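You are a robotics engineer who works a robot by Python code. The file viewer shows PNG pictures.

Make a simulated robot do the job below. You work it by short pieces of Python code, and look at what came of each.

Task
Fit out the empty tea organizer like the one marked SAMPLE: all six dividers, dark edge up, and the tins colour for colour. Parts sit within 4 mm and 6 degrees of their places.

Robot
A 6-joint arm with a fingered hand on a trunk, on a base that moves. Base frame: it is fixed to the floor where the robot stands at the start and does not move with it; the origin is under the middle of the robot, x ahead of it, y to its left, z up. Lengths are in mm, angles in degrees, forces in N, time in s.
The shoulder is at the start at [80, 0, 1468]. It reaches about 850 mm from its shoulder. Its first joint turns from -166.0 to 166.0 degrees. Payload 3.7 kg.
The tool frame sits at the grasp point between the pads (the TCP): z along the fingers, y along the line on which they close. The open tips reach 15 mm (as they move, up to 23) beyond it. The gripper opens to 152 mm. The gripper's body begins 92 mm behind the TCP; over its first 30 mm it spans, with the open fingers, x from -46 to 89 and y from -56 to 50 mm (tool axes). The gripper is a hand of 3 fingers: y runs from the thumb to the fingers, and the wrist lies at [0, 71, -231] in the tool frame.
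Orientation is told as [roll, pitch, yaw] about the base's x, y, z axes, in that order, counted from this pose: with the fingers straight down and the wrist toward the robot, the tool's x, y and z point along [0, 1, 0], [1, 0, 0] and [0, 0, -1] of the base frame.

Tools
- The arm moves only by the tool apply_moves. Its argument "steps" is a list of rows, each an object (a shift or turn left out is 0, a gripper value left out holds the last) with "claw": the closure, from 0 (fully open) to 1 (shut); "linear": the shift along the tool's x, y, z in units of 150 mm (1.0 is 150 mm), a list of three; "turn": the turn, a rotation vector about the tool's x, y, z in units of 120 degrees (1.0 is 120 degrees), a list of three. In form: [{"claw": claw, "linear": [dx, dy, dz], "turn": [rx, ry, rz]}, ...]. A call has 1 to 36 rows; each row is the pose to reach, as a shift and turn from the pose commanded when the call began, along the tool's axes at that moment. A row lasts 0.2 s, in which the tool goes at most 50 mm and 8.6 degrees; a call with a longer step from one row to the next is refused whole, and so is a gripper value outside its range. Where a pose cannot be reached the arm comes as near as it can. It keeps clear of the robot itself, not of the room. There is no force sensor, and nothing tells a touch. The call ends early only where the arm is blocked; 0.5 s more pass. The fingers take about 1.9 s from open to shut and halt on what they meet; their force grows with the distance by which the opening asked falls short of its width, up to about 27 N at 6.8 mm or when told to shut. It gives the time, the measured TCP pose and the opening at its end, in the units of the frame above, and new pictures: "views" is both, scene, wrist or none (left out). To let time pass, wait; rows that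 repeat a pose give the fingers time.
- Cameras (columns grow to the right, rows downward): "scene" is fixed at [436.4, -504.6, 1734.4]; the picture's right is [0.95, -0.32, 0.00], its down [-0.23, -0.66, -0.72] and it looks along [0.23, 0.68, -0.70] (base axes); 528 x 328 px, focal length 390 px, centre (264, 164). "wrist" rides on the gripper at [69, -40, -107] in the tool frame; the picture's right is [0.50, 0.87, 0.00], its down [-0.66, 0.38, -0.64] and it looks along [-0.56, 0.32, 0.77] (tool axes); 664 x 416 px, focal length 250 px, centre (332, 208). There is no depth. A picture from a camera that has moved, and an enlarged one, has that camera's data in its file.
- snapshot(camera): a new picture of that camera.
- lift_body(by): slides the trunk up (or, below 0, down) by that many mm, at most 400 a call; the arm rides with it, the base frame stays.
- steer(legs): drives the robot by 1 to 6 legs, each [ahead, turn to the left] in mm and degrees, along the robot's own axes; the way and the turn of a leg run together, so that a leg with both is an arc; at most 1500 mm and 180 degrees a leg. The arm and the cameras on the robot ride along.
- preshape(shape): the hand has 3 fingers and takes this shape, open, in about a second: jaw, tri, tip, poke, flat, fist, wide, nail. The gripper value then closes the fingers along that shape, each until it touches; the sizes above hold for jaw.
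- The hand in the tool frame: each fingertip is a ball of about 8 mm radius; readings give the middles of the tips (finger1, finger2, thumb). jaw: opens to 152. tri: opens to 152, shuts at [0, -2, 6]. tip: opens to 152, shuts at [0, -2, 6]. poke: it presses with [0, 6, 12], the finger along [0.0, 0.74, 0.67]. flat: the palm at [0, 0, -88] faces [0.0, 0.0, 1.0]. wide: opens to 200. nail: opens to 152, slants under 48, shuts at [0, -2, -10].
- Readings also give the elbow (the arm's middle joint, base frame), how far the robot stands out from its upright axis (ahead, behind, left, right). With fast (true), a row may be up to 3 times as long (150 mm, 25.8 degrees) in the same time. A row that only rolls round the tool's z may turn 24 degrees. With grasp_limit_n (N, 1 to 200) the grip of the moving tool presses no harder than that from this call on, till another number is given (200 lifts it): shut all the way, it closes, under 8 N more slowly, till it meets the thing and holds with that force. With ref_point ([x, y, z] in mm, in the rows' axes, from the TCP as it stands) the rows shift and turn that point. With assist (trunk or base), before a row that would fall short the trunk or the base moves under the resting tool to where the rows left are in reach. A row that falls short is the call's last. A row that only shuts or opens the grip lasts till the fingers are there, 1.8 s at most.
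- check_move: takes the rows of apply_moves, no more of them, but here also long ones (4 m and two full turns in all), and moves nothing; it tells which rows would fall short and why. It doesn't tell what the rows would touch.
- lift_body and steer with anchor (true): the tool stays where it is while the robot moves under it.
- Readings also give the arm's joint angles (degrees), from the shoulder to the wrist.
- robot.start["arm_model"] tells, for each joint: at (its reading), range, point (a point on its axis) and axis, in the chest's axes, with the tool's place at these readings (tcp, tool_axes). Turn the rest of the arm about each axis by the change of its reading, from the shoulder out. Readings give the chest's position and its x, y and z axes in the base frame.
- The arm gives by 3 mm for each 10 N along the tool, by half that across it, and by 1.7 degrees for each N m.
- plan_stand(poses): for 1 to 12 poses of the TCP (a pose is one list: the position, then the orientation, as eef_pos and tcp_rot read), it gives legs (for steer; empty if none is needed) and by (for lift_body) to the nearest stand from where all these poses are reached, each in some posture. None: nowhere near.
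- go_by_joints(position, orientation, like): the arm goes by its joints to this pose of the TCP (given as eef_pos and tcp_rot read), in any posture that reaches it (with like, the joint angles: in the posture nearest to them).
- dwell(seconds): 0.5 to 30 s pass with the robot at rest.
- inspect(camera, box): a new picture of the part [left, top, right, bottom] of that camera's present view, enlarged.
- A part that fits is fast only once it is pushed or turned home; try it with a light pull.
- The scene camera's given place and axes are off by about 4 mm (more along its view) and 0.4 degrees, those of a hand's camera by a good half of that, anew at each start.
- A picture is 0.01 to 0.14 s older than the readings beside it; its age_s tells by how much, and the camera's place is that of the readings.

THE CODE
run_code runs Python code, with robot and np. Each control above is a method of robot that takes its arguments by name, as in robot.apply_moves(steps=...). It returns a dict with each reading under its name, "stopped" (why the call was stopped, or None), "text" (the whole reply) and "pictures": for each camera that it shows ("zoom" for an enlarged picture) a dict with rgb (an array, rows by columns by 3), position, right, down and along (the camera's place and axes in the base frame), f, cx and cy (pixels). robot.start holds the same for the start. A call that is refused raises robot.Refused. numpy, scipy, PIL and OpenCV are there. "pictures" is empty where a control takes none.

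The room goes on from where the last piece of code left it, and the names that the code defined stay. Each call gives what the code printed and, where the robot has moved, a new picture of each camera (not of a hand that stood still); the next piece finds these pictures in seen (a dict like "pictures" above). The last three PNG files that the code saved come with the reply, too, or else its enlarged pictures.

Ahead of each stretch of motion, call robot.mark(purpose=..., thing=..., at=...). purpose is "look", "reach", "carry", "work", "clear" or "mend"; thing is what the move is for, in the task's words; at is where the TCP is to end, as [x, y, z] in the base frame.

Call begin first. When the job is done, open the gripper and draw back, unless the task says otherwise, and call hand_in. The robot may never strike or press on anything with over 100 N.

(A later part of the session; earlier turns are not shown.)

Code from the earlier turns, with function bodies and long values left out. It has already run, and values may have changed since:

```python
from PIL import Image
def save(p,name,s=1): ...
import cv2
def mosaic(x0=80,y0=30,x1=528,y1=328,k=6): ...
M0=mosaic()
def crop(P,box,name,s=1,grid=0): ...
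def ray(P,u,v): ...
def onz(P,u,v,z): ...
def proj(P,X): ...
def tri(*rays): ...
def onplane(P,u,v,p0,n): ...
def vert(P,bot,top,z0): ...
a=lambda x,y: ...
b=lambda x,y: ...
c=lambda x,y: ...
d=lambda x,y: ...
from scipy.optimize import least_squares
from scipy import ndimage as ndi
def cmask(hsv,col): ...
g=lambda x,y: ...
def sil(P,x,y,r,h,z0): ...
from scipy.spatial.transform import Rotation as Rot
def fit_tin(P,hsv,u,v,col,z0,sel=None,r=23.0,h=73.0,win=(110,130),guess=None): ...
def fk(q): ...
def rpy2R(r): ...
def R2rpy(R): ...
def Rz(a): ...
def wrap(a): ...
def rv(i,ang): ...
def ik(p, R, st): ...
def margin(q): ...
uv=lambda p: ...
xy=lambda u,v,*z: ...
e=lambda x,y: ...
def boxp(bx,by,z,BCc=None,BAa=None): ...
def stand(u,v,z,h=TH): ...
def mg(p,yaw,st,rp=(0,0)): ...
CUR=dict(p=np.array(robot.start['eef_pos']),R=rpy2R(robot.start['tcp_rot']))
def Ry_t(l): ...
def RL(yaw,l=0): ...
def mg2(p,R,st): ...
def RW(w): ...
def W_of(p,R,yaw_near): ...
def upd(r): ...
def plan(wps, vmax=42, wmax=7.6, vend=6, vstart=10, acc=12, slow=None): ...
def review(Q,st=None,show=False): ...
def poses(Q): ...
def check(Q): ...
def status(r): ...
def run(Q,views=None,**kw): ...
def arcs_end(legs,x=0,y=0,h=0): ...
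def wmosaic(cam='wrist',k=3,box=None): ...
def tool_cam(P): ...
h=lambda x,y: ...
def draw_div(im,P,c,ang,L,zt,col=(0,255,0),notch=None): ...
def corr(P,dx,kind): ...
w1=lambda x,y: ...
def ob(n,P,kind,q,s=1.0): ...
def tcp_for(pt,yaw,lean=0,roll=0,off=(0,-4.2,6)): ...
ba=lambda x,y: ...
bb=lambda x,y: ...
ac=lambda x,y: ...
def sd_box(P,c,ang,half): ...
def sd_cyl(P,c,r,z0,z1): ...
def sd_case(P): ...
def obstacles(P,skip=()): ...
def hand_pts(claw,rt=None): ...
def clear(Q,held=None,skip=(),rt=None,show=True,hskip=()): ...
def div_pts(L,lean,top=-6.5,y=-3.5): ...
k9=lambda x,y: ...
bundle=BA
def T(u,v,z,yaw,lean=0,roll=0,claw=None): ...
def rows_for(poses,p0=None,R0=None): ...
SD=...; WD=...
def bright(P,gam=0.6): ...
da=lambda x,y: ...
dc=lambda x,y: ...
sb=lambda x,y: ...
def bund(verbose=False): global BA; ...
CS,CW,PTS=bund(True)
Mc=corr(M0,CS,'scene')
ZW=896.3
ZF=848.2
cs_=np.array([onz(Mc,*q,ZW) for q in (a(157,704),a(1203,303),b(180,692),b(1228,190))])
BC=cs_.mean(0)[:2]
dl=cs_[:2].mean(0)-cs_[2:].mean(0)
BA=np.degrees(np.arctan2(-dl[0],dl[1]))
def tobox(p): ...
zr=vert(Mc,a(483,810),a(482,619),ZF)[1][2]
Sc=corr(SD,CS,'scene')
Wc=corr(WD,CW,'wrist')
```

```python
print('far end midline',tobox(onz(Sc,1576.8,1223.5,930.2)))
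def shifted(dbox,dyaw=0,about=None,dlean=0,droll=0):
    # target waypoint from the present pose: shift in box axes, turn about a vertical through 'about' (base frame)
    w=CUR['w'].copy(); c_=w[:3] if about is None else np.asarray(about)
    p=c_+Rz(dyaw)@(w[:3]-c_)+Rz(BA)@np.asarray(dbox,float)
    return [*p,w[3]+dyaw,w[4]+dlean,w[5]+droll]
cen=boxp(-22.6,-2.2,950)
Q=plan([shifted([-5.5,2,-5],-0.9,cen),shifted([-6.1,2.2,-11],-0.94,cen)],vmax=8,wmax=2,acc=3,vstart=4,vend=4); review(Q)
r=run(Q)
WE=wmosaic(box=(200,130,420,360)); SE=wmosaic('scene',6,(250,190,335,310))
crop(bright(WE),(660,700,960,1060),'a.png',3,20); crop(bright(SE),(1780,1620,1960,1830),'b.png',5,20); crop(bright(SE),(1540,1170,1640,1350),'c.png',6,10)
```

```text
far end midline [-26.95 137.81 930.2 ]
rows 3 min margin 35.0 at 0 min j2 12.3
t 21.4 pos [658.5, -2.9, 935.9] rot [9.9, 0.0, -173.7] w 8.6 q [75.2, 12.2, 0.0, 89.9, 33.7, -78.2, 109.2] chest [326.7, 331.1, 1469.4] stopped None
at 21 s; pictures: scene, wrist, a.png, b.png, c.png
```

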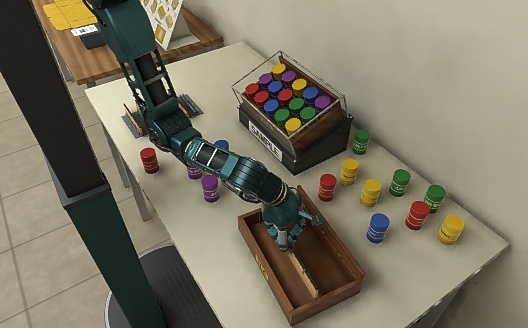

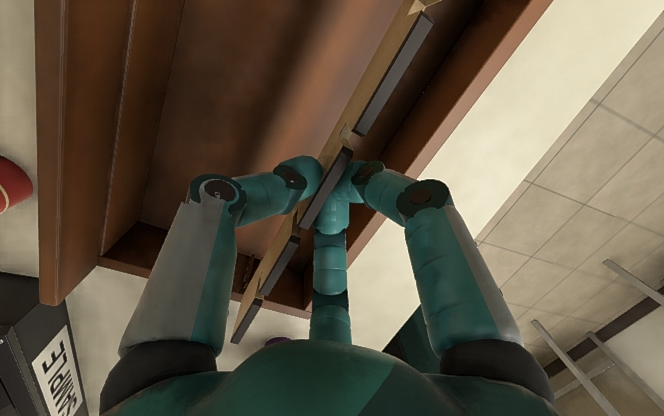

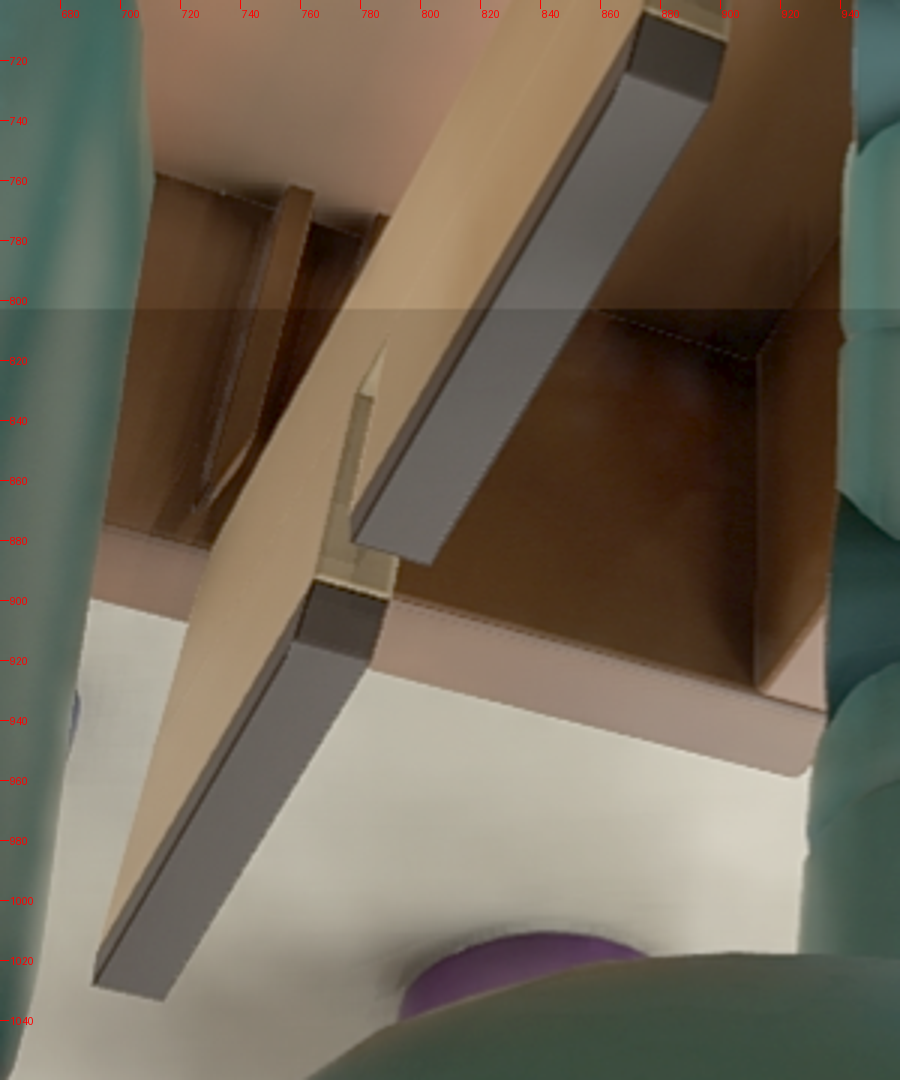

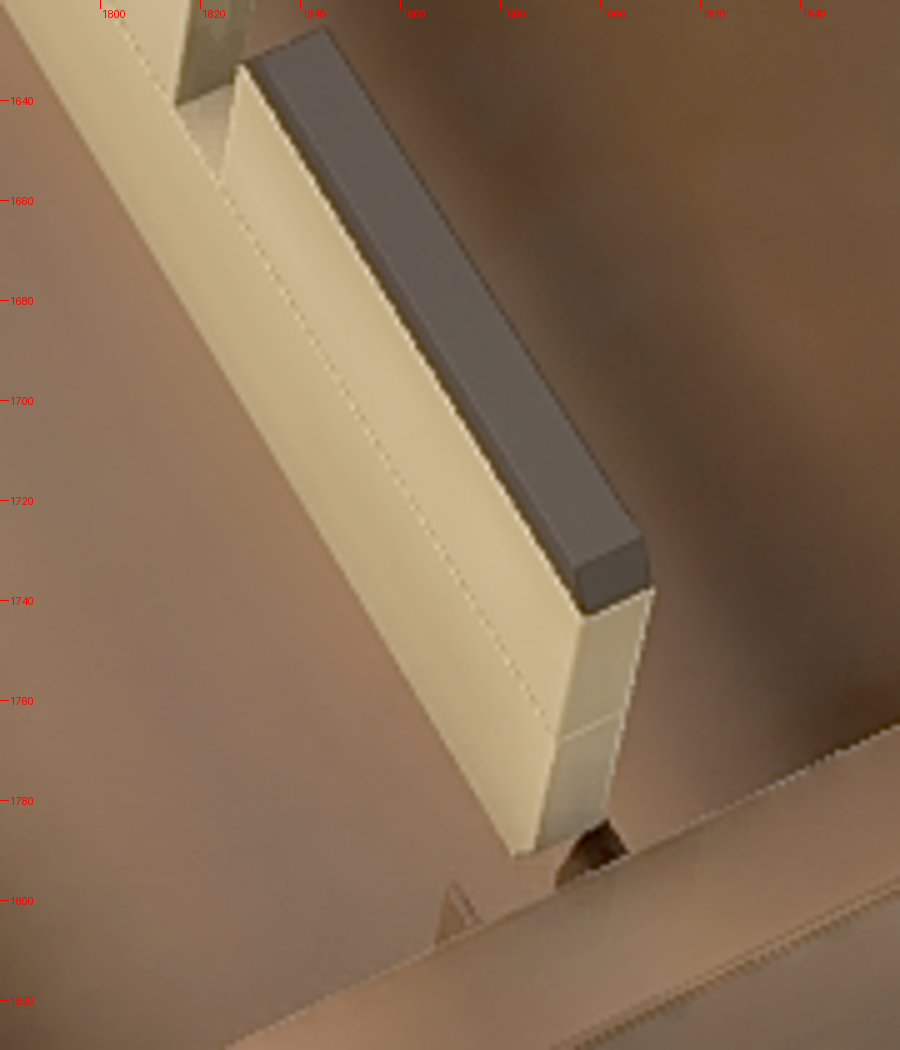

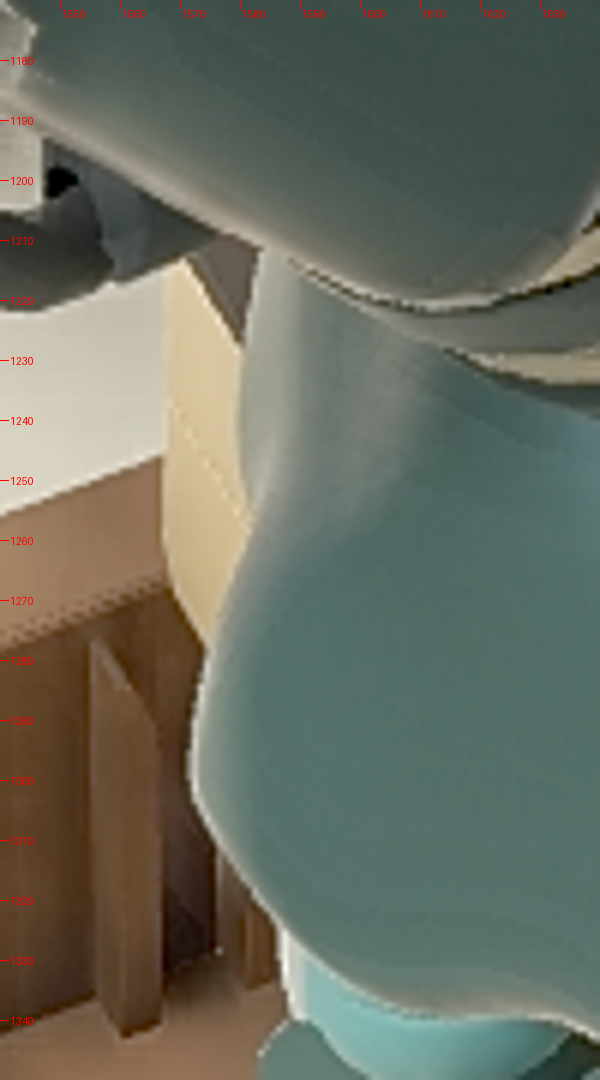

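```python
Sc=corr(SE,CS,'scene'); Wc=corr(WE,CW,'wrist'); zt=952.2-(947.6-935.9)
e1=tobox(onz(Sc,1780+573/5,1620+566/5,zt)); e2=tobox(onz(Sc,1780+641/5,1620+533/5,zt)); e3=tobox(onz(Sc,1540+167/6,1170+398/6,zt-22))
e4=tobox(onz(Wc,660+93/3,700+984/3,zt)); e5=tobox(onz(Wc,660+164/3,700+1001/3,zt))
print(e1,e2,e3,e4,e5)
xr=(e1[0]+e2[0])/2; xl=(e3[0]+3+(e4[0]+e5[0])/2)/2; yc=((e1[1]+e2[1])/2+(e3[1]+e4[1])/2)/2
dx=-28.65-(xr+xl)/2; dyaw=np.degrees((xl-xr+0.3)/280); print(xr,xl,yc,dx,dyaw)
```

```text
[ -30.44 -138.45  940.5 ] [ -24.6  -138.37  940.5 ] [-29.62 141.67 918.5 ] [-24.65 142.42 940.5 ] [-30.67 142.76 940.5 ]
-27.519759459781135 -27.14086549236231 1.817075795407959 -1.3196875239282768 0.13892056810710973
at 21 s; pictures: none, as the robot has not moved
```

```python
cen=boxp(-27.3,1.8,940)
Q=plan([shifted([-1.2,-1.5,-3],0.1,cen),shifted([-1.3,-1.6,-12],0.1,cen),shifted([-1.3,-1.6,-48.3],0.1,cen)],vmax=9,wmax=2,acc=2,vstart=3,vend=4); review(Q)
r=run(Q); print(r['fingertips'])
WF=wmosaic(); SF=wmosaic('scene',6,(225,170,380,328))
crop(bright(WF),(200,0,1700,1100),'a.png',0.8,100); crop(bright(SF,.75),(1400,1100,2220,1968),'b.png',1.3,100)
```

```text
rows 8 min margin 37.2 at 0 min j2 12.1
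t 23.3 pos [656.4, -5.7, 898.3] rot [10.5, 0.4, -173.6] w 9.5 q [75.4, 12.3, 0.0, 81.2, 35.4, -70.8, 103.7] chest [323.9, 332.8, 1468.5] stopped None
!! 10.797381696856062 clock: 23.3
eef_pos: [656.4, -5.7, 898.3]
tcp_rot: [10.5, 0.4, -173.6]
gripper_width: 9.5
shape: jaw
fingertips: [[4.3, 3.5, 3.0], [-4.8, 2.8, 2.5], [0.2, -13.1, 5.8]]
joint angles: [75.4, 12.3, 0.0, 81.2, 35.4, -70.8, 103.7]
elbow: [454.5, 257.1, 1142.8]
joints allow a turn about the tool's z of: [50.0, -290.0]
trunk travel left (down, up): [-829.0, 11.0]
robot x, y, heading: [326.8, 332.5, 14.1]
stands out: [300.0, 268.0, 304.0, 485.0]
chest position: [323.9, 332.8, 1468.5]
chest axes: [[0.9696, 0.2448, 0.0017], [-0.2448, 0.9696, -0.0019], [-0.0021, 0.0014, 1.0]]
[[4.3, 3.5, 3.0], [-4.8, 2.8, 2.5], [0.2, -13.1, 5.8]]
at 23 s; pictures: scene, wrist, a.png, b.png
```

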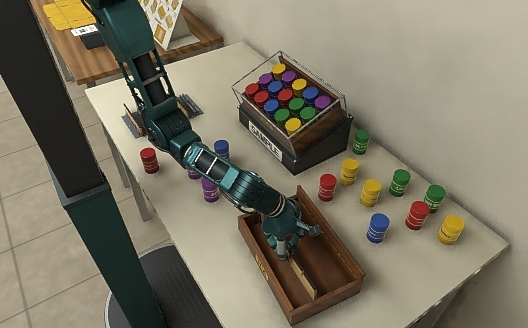

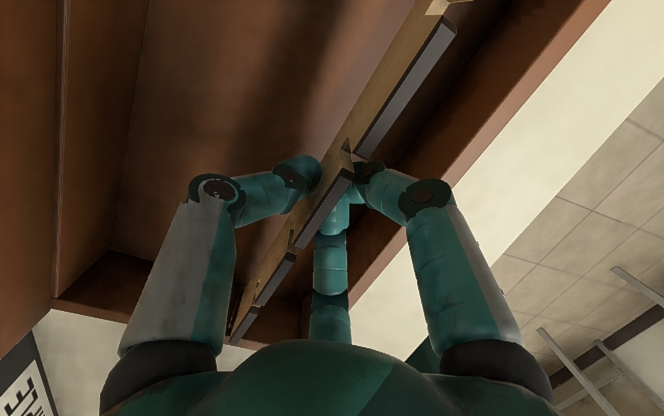

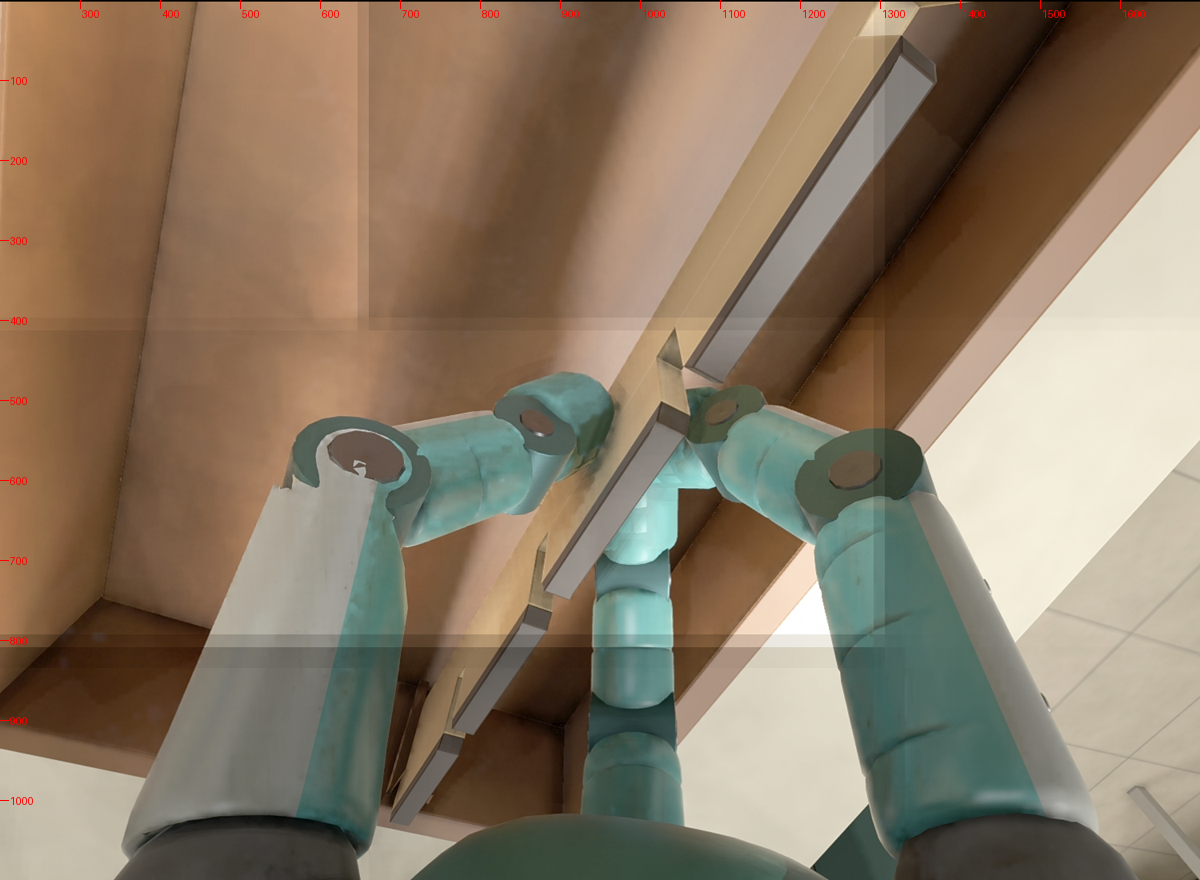

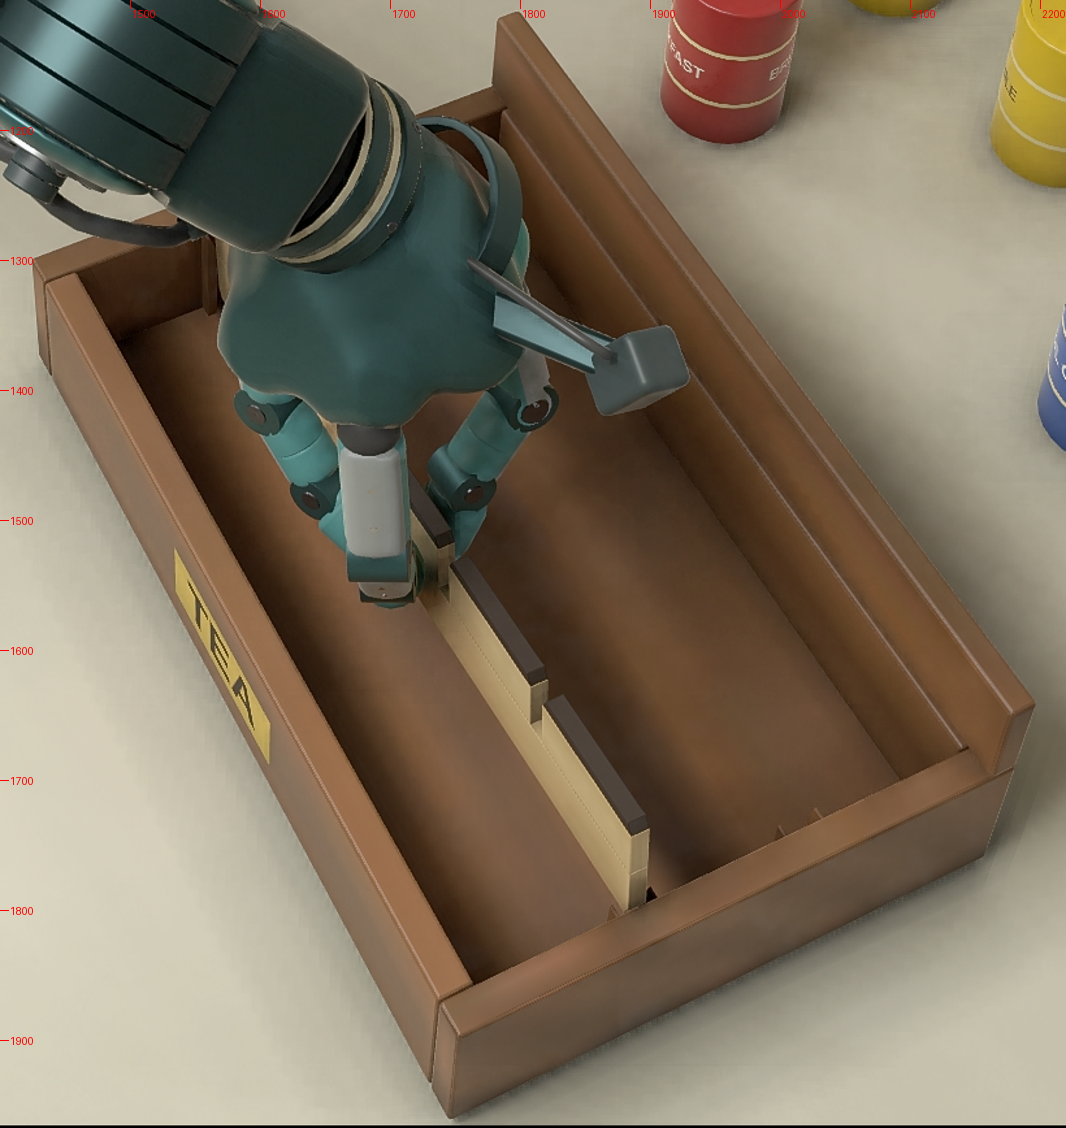

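```python
crop(bright(SF),(1720,1490,1940,1830),'a.png',4,20)
crop(bright(WF),(640,720,960,1060),'b.png',3.4,20)
crop(bright(WF),(1000,0,1420,560),'c.png',2,20)
```

```text
at 23 s; pictures: a.png, b.png, c.png
```

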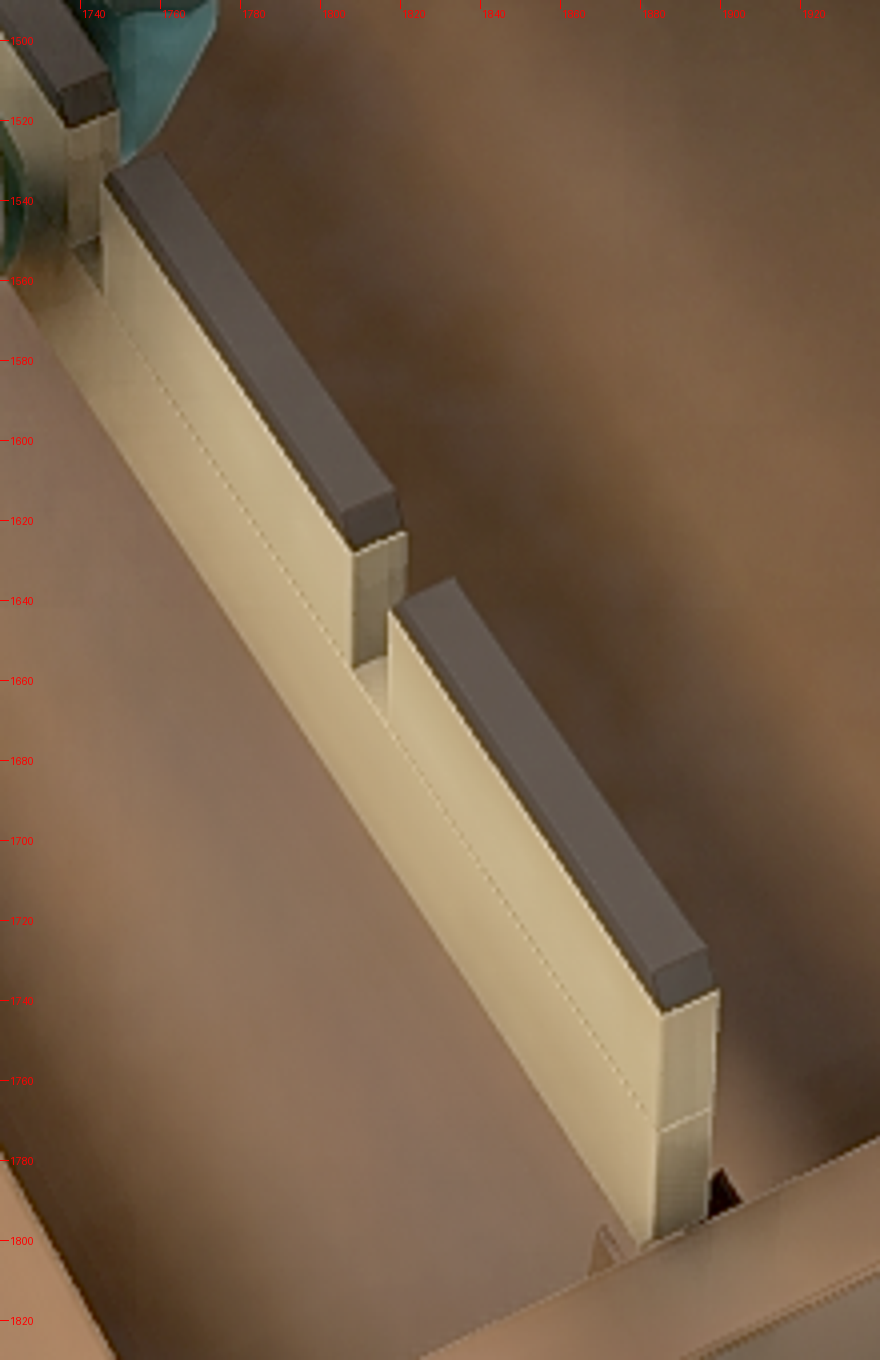

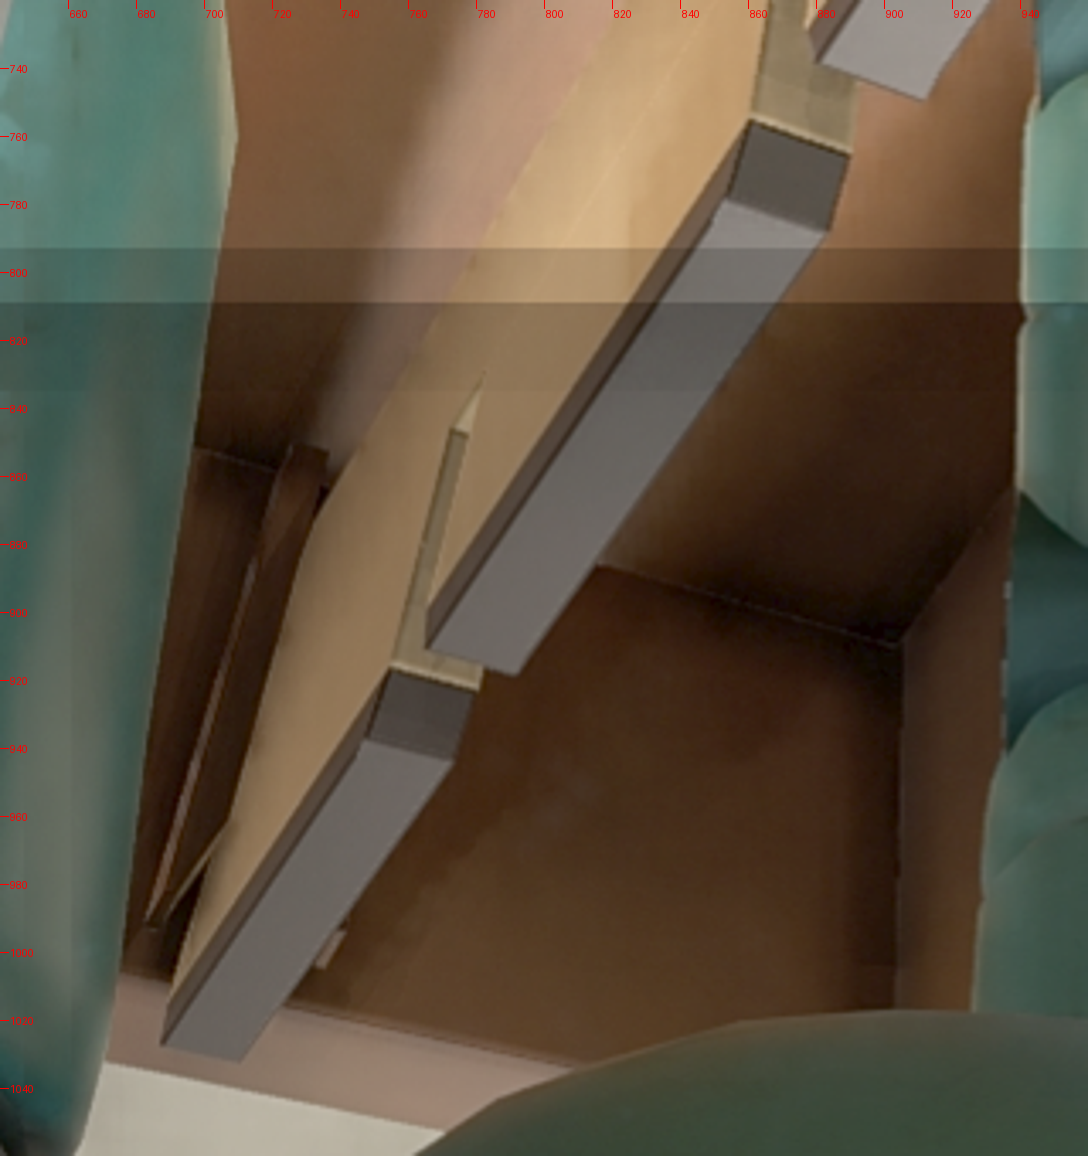

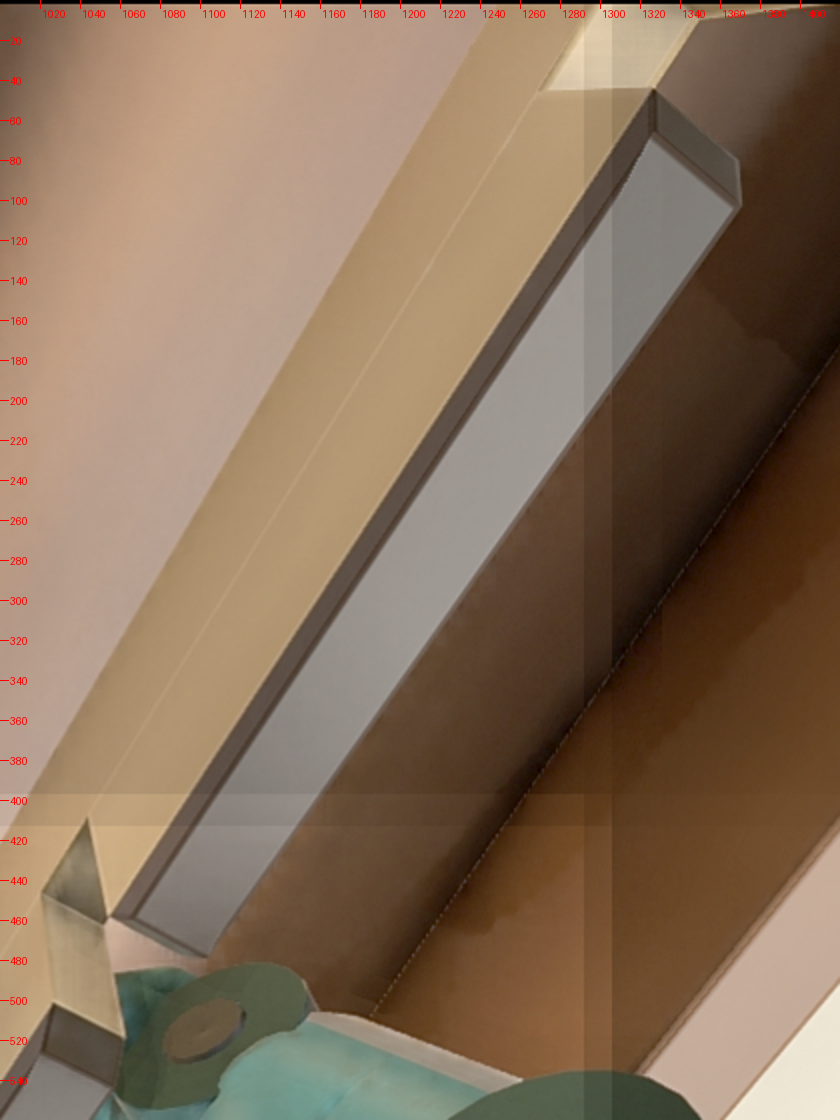

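```python
def fit_div(obs,x0,free=()):
    # obs: (camera, (t,s,h) local point with s possibly symbolic, pixel); pose in box frame: x,y,ztop,yaw,pitch(about x),roll(about y)
    def res(x):
        R=Rot.from_euler('ZXY',x[3:6],degrees=True).as_matrix(); out=[]
        for C,l,q in obs:
            X=boxp(*(x[:3]+R@np.array(l))); dep=(X-C['position'])@C['along']
            out.append((proj(C,X)-np.array(q))*dep/C['f'])
        return np.concatenate(out)
    f=least_squares(res,x0,loss='soft_l1',f_scale=0.5); print('pose',f.x,'rms',np.sqrt(np.mean(f.fun**2)).round(2),'max',np.abs(f.fun).max().round(2)); return f.x
W_=5.75; HL=139.5
Sc=corr(SD,CS,'scene'); Wc=corr(WD,CW,'wrist')
xD=fit_div([(Wc,(-3,-87+W_,0),dc(605,143)),(Wc,(3,-87+W_,0),dc(531,90)),(Wc,(-3,-29-W_,0),dc(194,813)),(Wc,(3,-29-W_,0),dc(131,777)),(Wc,(3,87-W_,0),da(1176,494)),(Wc,(-3,87-W_,0),da(1224,508)),
 (Wc,(3,29-W_,0),da(1397,112)),(Wc,(-3,29-W_,0),da(1451,133)),(Wc,(3,HL,0),da(1008,775)),(Wc,(-3,HL,0),da(1053,785)),
 (Sc,(-3,-87+W_,0),sb(340,458)),(Sc,(3,-87+W_,0),sb(386,438)),(Sc,(-3,-29-W_,0),sb(124,129)),(Sc,(3,-29-W_,0),sb(171,110)),(Sc,(-3,-87-W_,0),sb(392,545)),(Sc,(3,-87-W_,0),sb(443,524)),(Sc,(-3,-HL,0),sb(628,899)),(Sc,(3,-HL,0),sb(678,880)),
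 (Sc,(-3,-87+3.3,-22),sb(333,581)),(Wc,(3,-87+3.3,-22),dc(433,100)),(Wc,(3,-29-3.3,-22),dc(77,738)),(Wc,(3,-29+3.3,-22),dc(35,810))],[-22,-2,952,0,0,0])
RD=Rot.from_euler('ZXY',xD[3:],degrees=True).as_matrix()
def on_face(C,q,x,t):
    R=Rot.from_euler('ZXY',x[3:6],degrees=True).as_matrix(); X=onplane(C,*q,boxp(*(x[:3]+R@[t,0,0])),Rz(BA)@R[:,0]); return R.T@(tobox(X)-x[:3])
print([on_face(Sc,sb(*q),xD,-3) for q in [(628,899),(634,936),(613,1022),(598,1103),(583,1105)]],on_face(Sc,(1576.8,1223.5),xD,-3))
Sc=corr(SF,CS,'scene'); Wc=corr(WF,CW,'wrist')
fa=lambda x,y:(1720+x/4,1490+y/4); fb=lambda x,y:(640+x/3.4,720+y/3.4)
xF=fit_div([(Wc,(-3,-87+W_,0),dc(740,207)),(Wc,(3,-87+W_,0),dc(654,134)),(Wc,(-3,-29-W_,0),dc(207,958)),(Wc,(3,-29-W_,0),dc(134,917)),(Wc,(3,87-W_,0),fb(428,649)),(Wc,(-3,87-W_,0),fb(517,677)),
 (Wc,(3,29-W_,0),fb(818,63)),(Wc,(-3,29-W_,0),fb(923,100)),(Wc,(3,HL,0),fb(162,1044)),(Wc,(-3,HL,0),fb(241,1061)),
 (Sc,(-3,-87+W_,0),fa(340,509)),(Sc,(3,-87+W_,0),fa(393,485)),(Sc,(-3,-29-W_,0),fa(114,172)),(Sc,(3,-29-W_,0),fa(162,151)),(Sc,(-3,-87-W_,0),fa(400,601)),(Sc,(3,-87-W_,0),fa(455,577)),(Sc,(-3,-HL,0),fa(651,969)),(Sc,(3,-HL,0),fa(707,943)),
 (Sc,(-3,-87+3.3,-22),fa(353,669)),(Wc,(3,-87+3.3,-22),dc(540,91)),(Wc,(3,-29-3.3,-22),dc(88,818)),(Wc,(3,-29+3.3,-22),dc(42,892))],[-28,0,915,0,-7,0])
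RF=Rot.from_euler('ZXY',xF[3:],degrees=True).as_matrix()
for l in [(0,-141,-44),(0,-141,-41),(0,-141,-3),(0,141,-44),(0,141,-3)]: print(l,xF[:3]+RF@l)
print(tobox(CUR['p']))
print('box check',tobox(onz(Wc,*fb(902,643),ZF)),tobox(onz(Wc,*fb(292,445),ZF)),tobox(onz(Wc,*fb(328,452),ZF)))
```

```text
pose [-22.53  -2.87 952.41   0.91   0.15   0.62] rms 0.19 max 0.57
[array([  -3.  , -138.96,    0.37]), array([  -3.  , -140.98,   -3.96]), array([  -3.  , -140.67,  -22.67]), array([  -3.  , -141.07,  -39.61]), array([  -3.  , -138.91,  -43.82])] [ -3.   138.59 -19.82]
pose [-29.54   3.21 919.48  -0.17  -7.18   0.06] rms 0.25 max 0.71
(0, -141, -44) [ -30.02 -142.19  893.44]
(0, -141, -41) [ -30.02 -141.81  896.42]
(0, -141, -3) [ -29.97 -137.06  934.12]
(0, 141, -44) [-29.18 137.6  858.2 ]
(0, 141, -3) [-29.13 142.73 898.88]
[-35.26   0.05 898.3 ]
box check [-84.83 141.94 848.2 ] [-22.75 139.07 848.2 ] [-25.93 138.65 848.2 ]
at 23 s; pictures: none, as the robot has not moved
```

```python
wc=Q[-1][:6].copy(); meas_p=CUR['p'].copy(); meas_R=CUR['R'].copy()
def div_in_hand(x):
    R=Rz(BA)@Rot.from_euler('ZXY',x[3:6],degrees=True).as_matrix()
    return CUR['R'].T@(boxp(*x[:3])-CUR['p']),CUR['R'].T@R
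def hand_for(inh,pos,ang=(0,0,0)):
    R=Rz(BA)@Rot.from_euler('ZXY',ang,degrees=True).as_matrix()@inh[1].T
    return W_of(boxp(*pos)-R@inh[0],R,CUR['w'][3])
inh=div_in_hand(xF); print(inh[0])
wa=hand_for(inh,(-29.2,2.0,926),(0,-5,0)); wb=hand_for(inh,(-28.7,0.2,943),(0,0,0)); print(wa,wb)
CUR['w']=wc; CUR['p']=wc[:3]; CUR['R']=RW(wc)
Q=plan([list(wa),list(wb)],vmax=12,wmax=3,acc=4,vstart=8,vend=4); review(Q); print(Q)
robot.mark(purpose='mend',thing='long divider',at=wb[:3].tolist())
r=run(Q); print(r['fingertips'])
WG=wmosaic(box=(200,0,470,360)); SG=wmosaic('scene',6,(250,190,335,310))
crop(bright(SG),(1720,1460,1940,1830),'a.png',3.5,20)
crop(bright(WG),(640,640,980,1060),'b.png',3,20)
crop(bright(WG),(1000,0,1420,560),'c.png',2,20)
```

```text
[  0.72  -5.84 -21.36]
[ 656.82   -6.07  904.71 -173.5     8.32    0.45] [ 657.31   -5.95  921.59 -173.5     3.32    0.43]
rows 5 min margin 34.9 at 4 min j2 13.1
[[ 657.02   -5.51  895.29 -173.54    9.47    0.27    1.  ]
 [ 656.82   -6.07  904.87 -173.5     8.3     0.45    1.  ]
 [ 656.93   -6.05  913.83 -173.5     6.23    0.45    1.  ]
 [ 657.14   -6.    918.88 -173.5     4.45    0.44    1.  ]
 [ 657.31   -5.95  921.59 -173.5     3.32    0.43    1.  ]]
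t 24.8 pos [658.0, -6.0, 922.0] rot [3.2, 0.6, -173.7] w 9.6 q [77.2, 16.7, 0.0, 80.8, 37.0, -80.3, 108.8] chest [327.0, 330.5, 1468.1] stopped None
[[4.3, 3.5, 3.0], [-4.8, 2.8, 2.5], [0.2, -13.1, 5.8]]
at 25 s; pictures: scene, wrist, a.png, b.png, c.png
```

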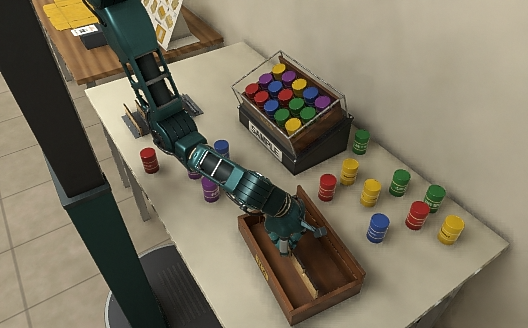

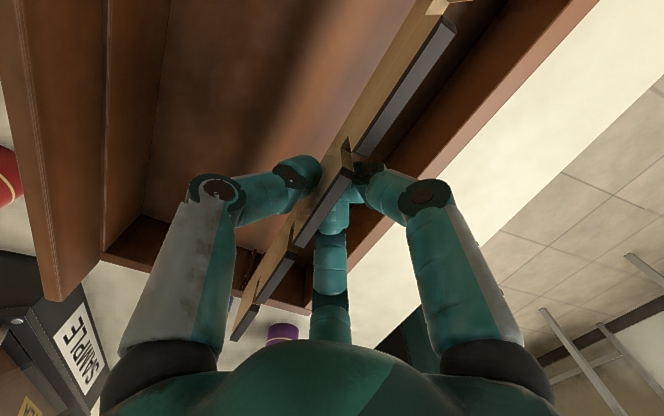

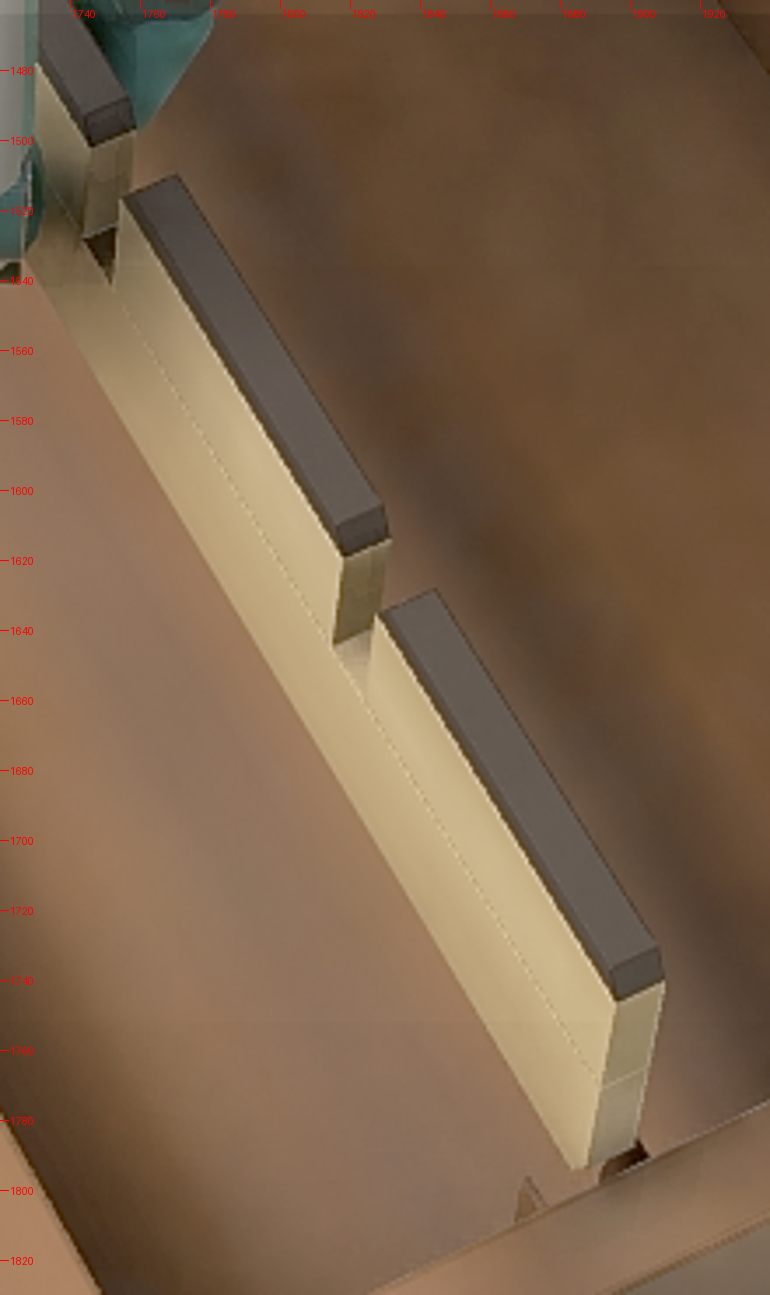

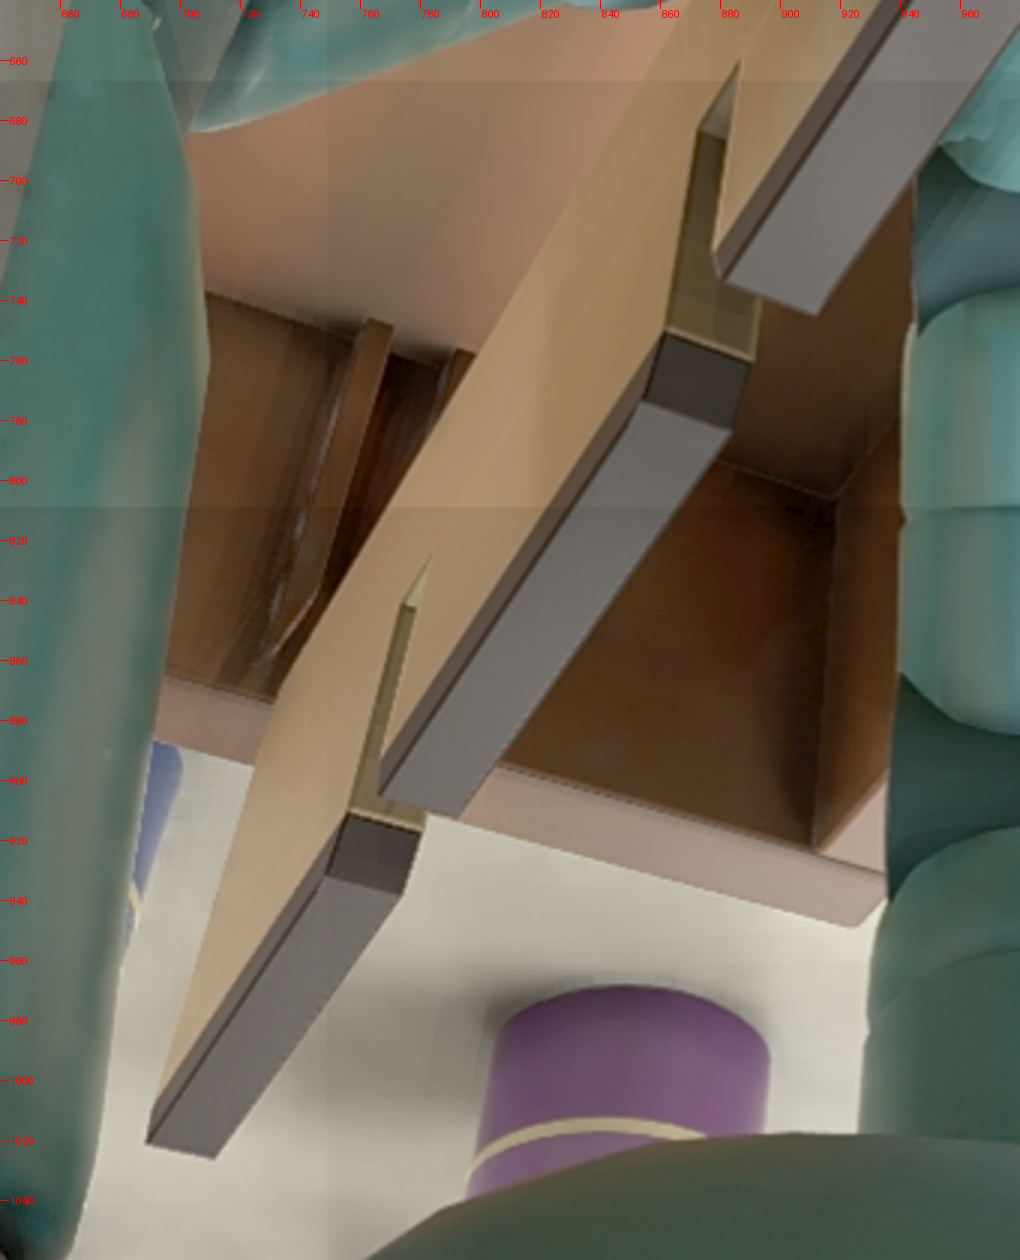

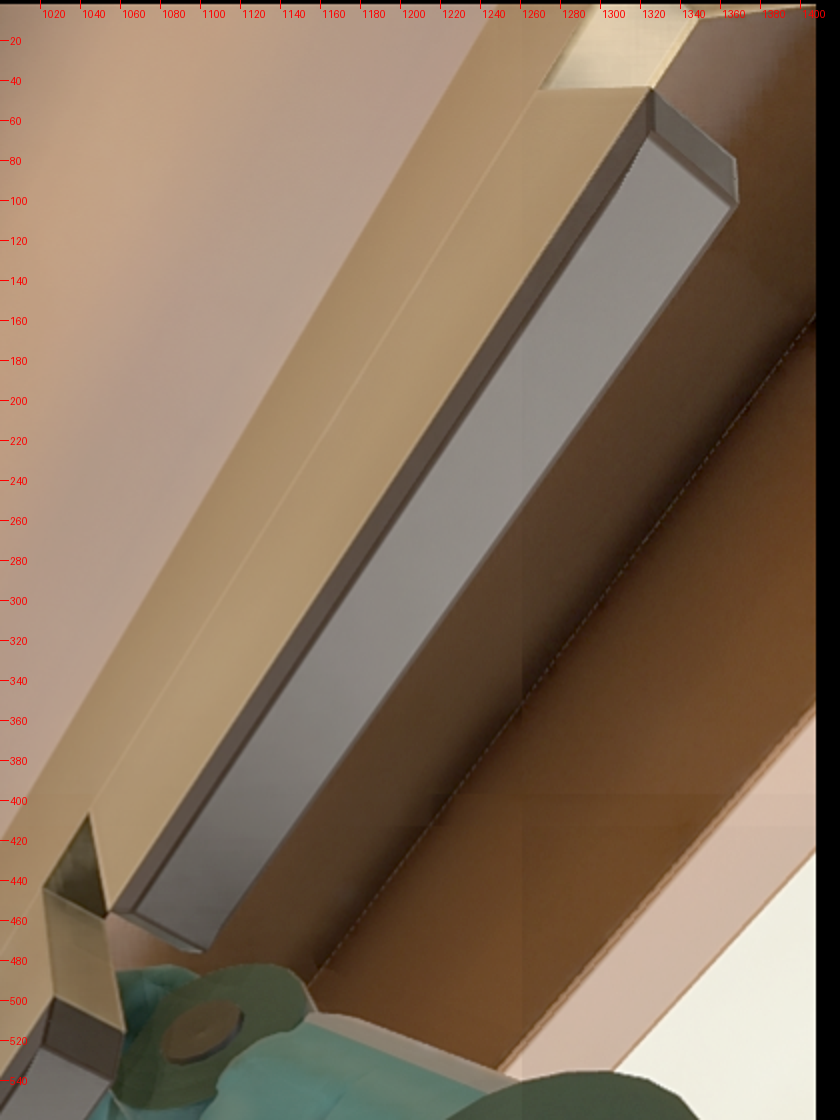

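```python
def div_edges(kind):
    E=[] # (p0,p1,normal of face that must face camera or None, polarity dir local pointing to the bright side or None)
    if kind=='L':
        HLb=141; cuts=[-HLb,-90.6,-83.4,-32.6,-25.4,25.4,32.6,83.4,90.6,HLb]
    else:
        HLb=HS; cuts=[-HLb,HLb]
    for i in range(0,len(cuts),2):
        s0,s1=cuts[i],cuts[i+1]
        for t in(-3,3):
            E.append(((t,s0+2,-4),(t,s1-2,-4),(t,0,0),(0,0,-1)))
            E.append(((t,s0+4,0),(t,s1-4,0),(-t,0,0),None))
        for s,sg in((s0,-1),(s1,1)):
            E.append(((-2.2,s,-4),(2.2,s,-4),(0,sg,0),(0,0,-1)))
            E.append(((-2.2,s-2*sg,0),(2.2,s-2*sg,0),(0,-sg*0.89,-0.45),None))
    for t in(-3,3):
        if kind=='L':
            E.append(((t,-135,-44),(t,135,-44),(t,0,0),(0,0,1)))
        else:
            for s0,s1 in((-HLb+5,-37),(-21,21),(37,HLb-5)): E.append(((t,s0,-44),(t,s1,-44),(t,0,0),(0,0,1)))
            for s in(-32.6,-25.4,25.4,32.6): E.append(((t,s,-24),(t,s,-38),(t,0,0),None))
        for sg in(-1,1): E.append(((t,sg*HLb,-7),(t,sg*HLb,-37),(t,0,0),None))
    return E
HS=83.3
def poseR(x): return Rot.from_euler('ZXY',x[3:6],degrees=True).as_matrix()
def loc2w(x,l): return np.r_[BC,0]+(x[:3]+np.asarray(l)@poseR(x).T)@Rz(BA).T
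def prep(C):
    if 'gray' not in C:
        im=C['rgb'].astype(np.float32); C['gray']=cv2.GaussianBlur(im,(0,0),0.8)
        hs=cv2.cvtColor(C['rgb'],cv2.COLOR_RGB2HSV).astype(int)
        occ=((hs[...,0]>60)&(hs[...,0]<110)&(hs[...,1]>40))|(im.sum(2)==0)
        C['occ']=ndi.binary_dilation(ndi.binary_opening(occ,iterations=1),iterations=4)
    return C
def edge_fit(cams,kind,x0,rng=(4,2.5,1.5,1.0),zmin=None,verbose=True,prior=None,edges=None):
    x=np.array(x0,float); E=edges or div_edges(kind); cams=[prep(C) for C in cams]
    for rg in rng:
        M=[]
        for ci,C in enumerate(cams):
            for p0,p1,fn,pol in E:
                p0=np.array(p0,float);p1=np.array(p1,float); n=max(3,int(np.linalg.norm(p1-p0)/4)); L=np.linspace(p0,p1,n); X=loc2w(x,L)
                if fn is not None and ((C['position']-X.mean(0))@(Rz(BA)@poseR(x)@np.array(fn,float)))/np.linalg.norm(fn)<6: continue
                q=proj(C,X); tg=q[-1]-q[0]
                if np.linalg.norm(tg)<2: continue
                tg/=np.linalg.norm(tg); nr=np.array([-tg[1],tg[0]]); dep=(X-C['position'])@C['along']
                if pol is not None and (proj(C,loc2w(x,L[:1]+np.array(pol)))[0]-q[0])@nr<0: nr=-nr
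                for l,qq,dd,XX in zip(L,q,dep,X):
                    if zmin is not None and XX[2]<zmin: continue
                    H,W=C['occ'].shape
                    if not(12<qq[0]<W-12 and 12<qq[1]<H-12) or C['occ'][int(qq[1]),int(qq[0])]: continue
                    R_=max(1.5,rg*C['f']/dd); ts=np.arange(-R_-1,R_+1.01,0.25); P=qq-0.5+ts[:,None]*nr
                    pr=np.stack([ndi.map_coordinates(C['gray'][...,k],[P[:,1],P[:,0]],order=1) for k in range(3)],1)
                    gr=(pr[4:]-pr[:-4]); tt=ts[2:-2]; sc=np.linalg.norm(gr,axis=1) if pol is None else gr.sum(1)/1.7
                    sc2=sc*np.exp(-0.5*(tt/R_)**2); j=sc2.argmax()
                    if sc[j]<(9 if pol is None else 12) or j in(0,len(tt)-1): continue
                    M.append((ci,l,qq+tt[j]*nr,nr,dd/C['f'],1.0 if pol is not None else 0.7))
        ci=np.array([m[0] for m in M]);L=np.array([m[1] for m in M]);Qm=np.array([m[2] for m in M]);N=np.array([m[3] for m in M]);sc=np.array([m[4]*m[5] for m in M])
        def res(y):
            X=loc2w(y,L); out=np.zeros(len(L))
            for k,C in enumerate(cams): s=ci==k; out[s]=((proj(C,X[s])-Qm[s])*N[s]).sum(1)*sc[s]
            return np.r_[out,(y-np.array(x0))*(0.02 if prior is None else np.array(prior))]
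        f=least_squares(res,x,loss='cauchy',f_scale=max(0.2,rg/6)); x=f.x
    inl=np.abs(f.fun[:-6])<0.4; J=f.jac; sd=np.sqrt(np.diag(np.linalg.inv(J.T@J)))*0.3
    if verbose: print('edge fit',x,'inliers',[(int((inl&(ci==k)).sum()),int((ci==k).sum())) for k in range(len(cams))],'sd',sd)
    return x
def overlay(C,kind,x,name,s=1.0,pad=30,gam=0.7,edges=None):
    pts=np.array([p for e_ in (edges or div_edges(kind)) for p in e_[:2]],float); q=proj(C,loc2w(x,pts)); H,W=C['rgb'].shape[:2]
    bx=(int(max(0,q[:,0].min()-pad)),int(max(0,q[:,1].min()-pad)),int(min(W,q[:,0].max()+pad)),int(min(H,q[:,1].max()+pad)))
    im=np.array(Image.fromarray((255*(C['rgb'][bx[1]:bx[3],bx[0]:bx[2]]/255.)**gam).astype(np.uint8)).resize((int((bx[2]-bx[0])*s),int((bx[3]-bx[1])*s)),Image.BICUBIC))
    for p0,p1,fn,pol in (edges or div_edges(kind)):
        X=loc2w(x,np.array([p0,p1],float))
        if fn is not None and ((C['position']-X.mean(0))@(Rz(BA)@poseR(x)@np.array(fn,float)))<0: continue
        qq=((proj(C,X)-np.array(bx[:2]))*s-.5)*16; cv2.line(im,tuple(qq[0].astype(int)),tuple(qq[1].astype(int)),(0,0,255),1,cv2.LINE_AA,4)
    Image.fromarray(im).save(name)
edge_fit([corr(SD,CS,'scene'),corr(WD,CW,'wrist')],'L',xD+[1,1,-1,0,0,0]); print(xD)
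edge_fit([corr(SE,CS,'scene'),corr(WE,CW,'wrist')],'L',[-27.3,1.2,940.6,0,0,0])
Sc=corr(SG,CS,'scene'); Wc=corr(WG,CW,'wrist')
xG=edge_fit([Sc,Wc],'L',[-28.2,0,943,0,0,0])
gb=lambda x,y:(640+x/3,640+y/3)
print('box check',tobox(onz(Wc,*gb(835,499),ZF)),tobox(onz(Wc,*gb(369,317),ZF)),tobox(onz(Wc,*gb(393,325),ZF)),tobox(onz(Wc,*gb(456,349),ZF)),tobox(onz(Wc,*gb(815,853),ZW)))
overlay(Sc,'L',xG,'a.png',2); overlay(Wc,'L',xG,'b.png',1.1)
```

```text
edge fit [-22.32  -3.13 952.86   0.86   0.35   0.74] inliers [(110, 112), (107, 108)] sd [0.05 0.12 0.14 0.03 0.08 0.1 ]
[-22.53  -2.87 952.41   0.91   0.15   0.62]
edge fit [-27.31  -0.09 942.11  -0.19   0.33   0.73] inliers [(96, 100), (83, 87)] sd [0.06 0.15 0.18 0.03 0.09 0.1 ]
edge fit [-28.31  -1.46 942.51  -0.34   0.08  -0.06] inliers [(82, 88), (102, 114)] sd [0.05 0.16 0.14 0.03 0.07 0.11]
box check [-84.24 144.09 848.2 ] [-22.21 140.15 848.2 ] [-25.1  140.11 848.2 ] [-32.95 140.51 848.2 ] [-85.16 144.03 896.3 ]
at 25 s; pictures: a.png, b.png
```

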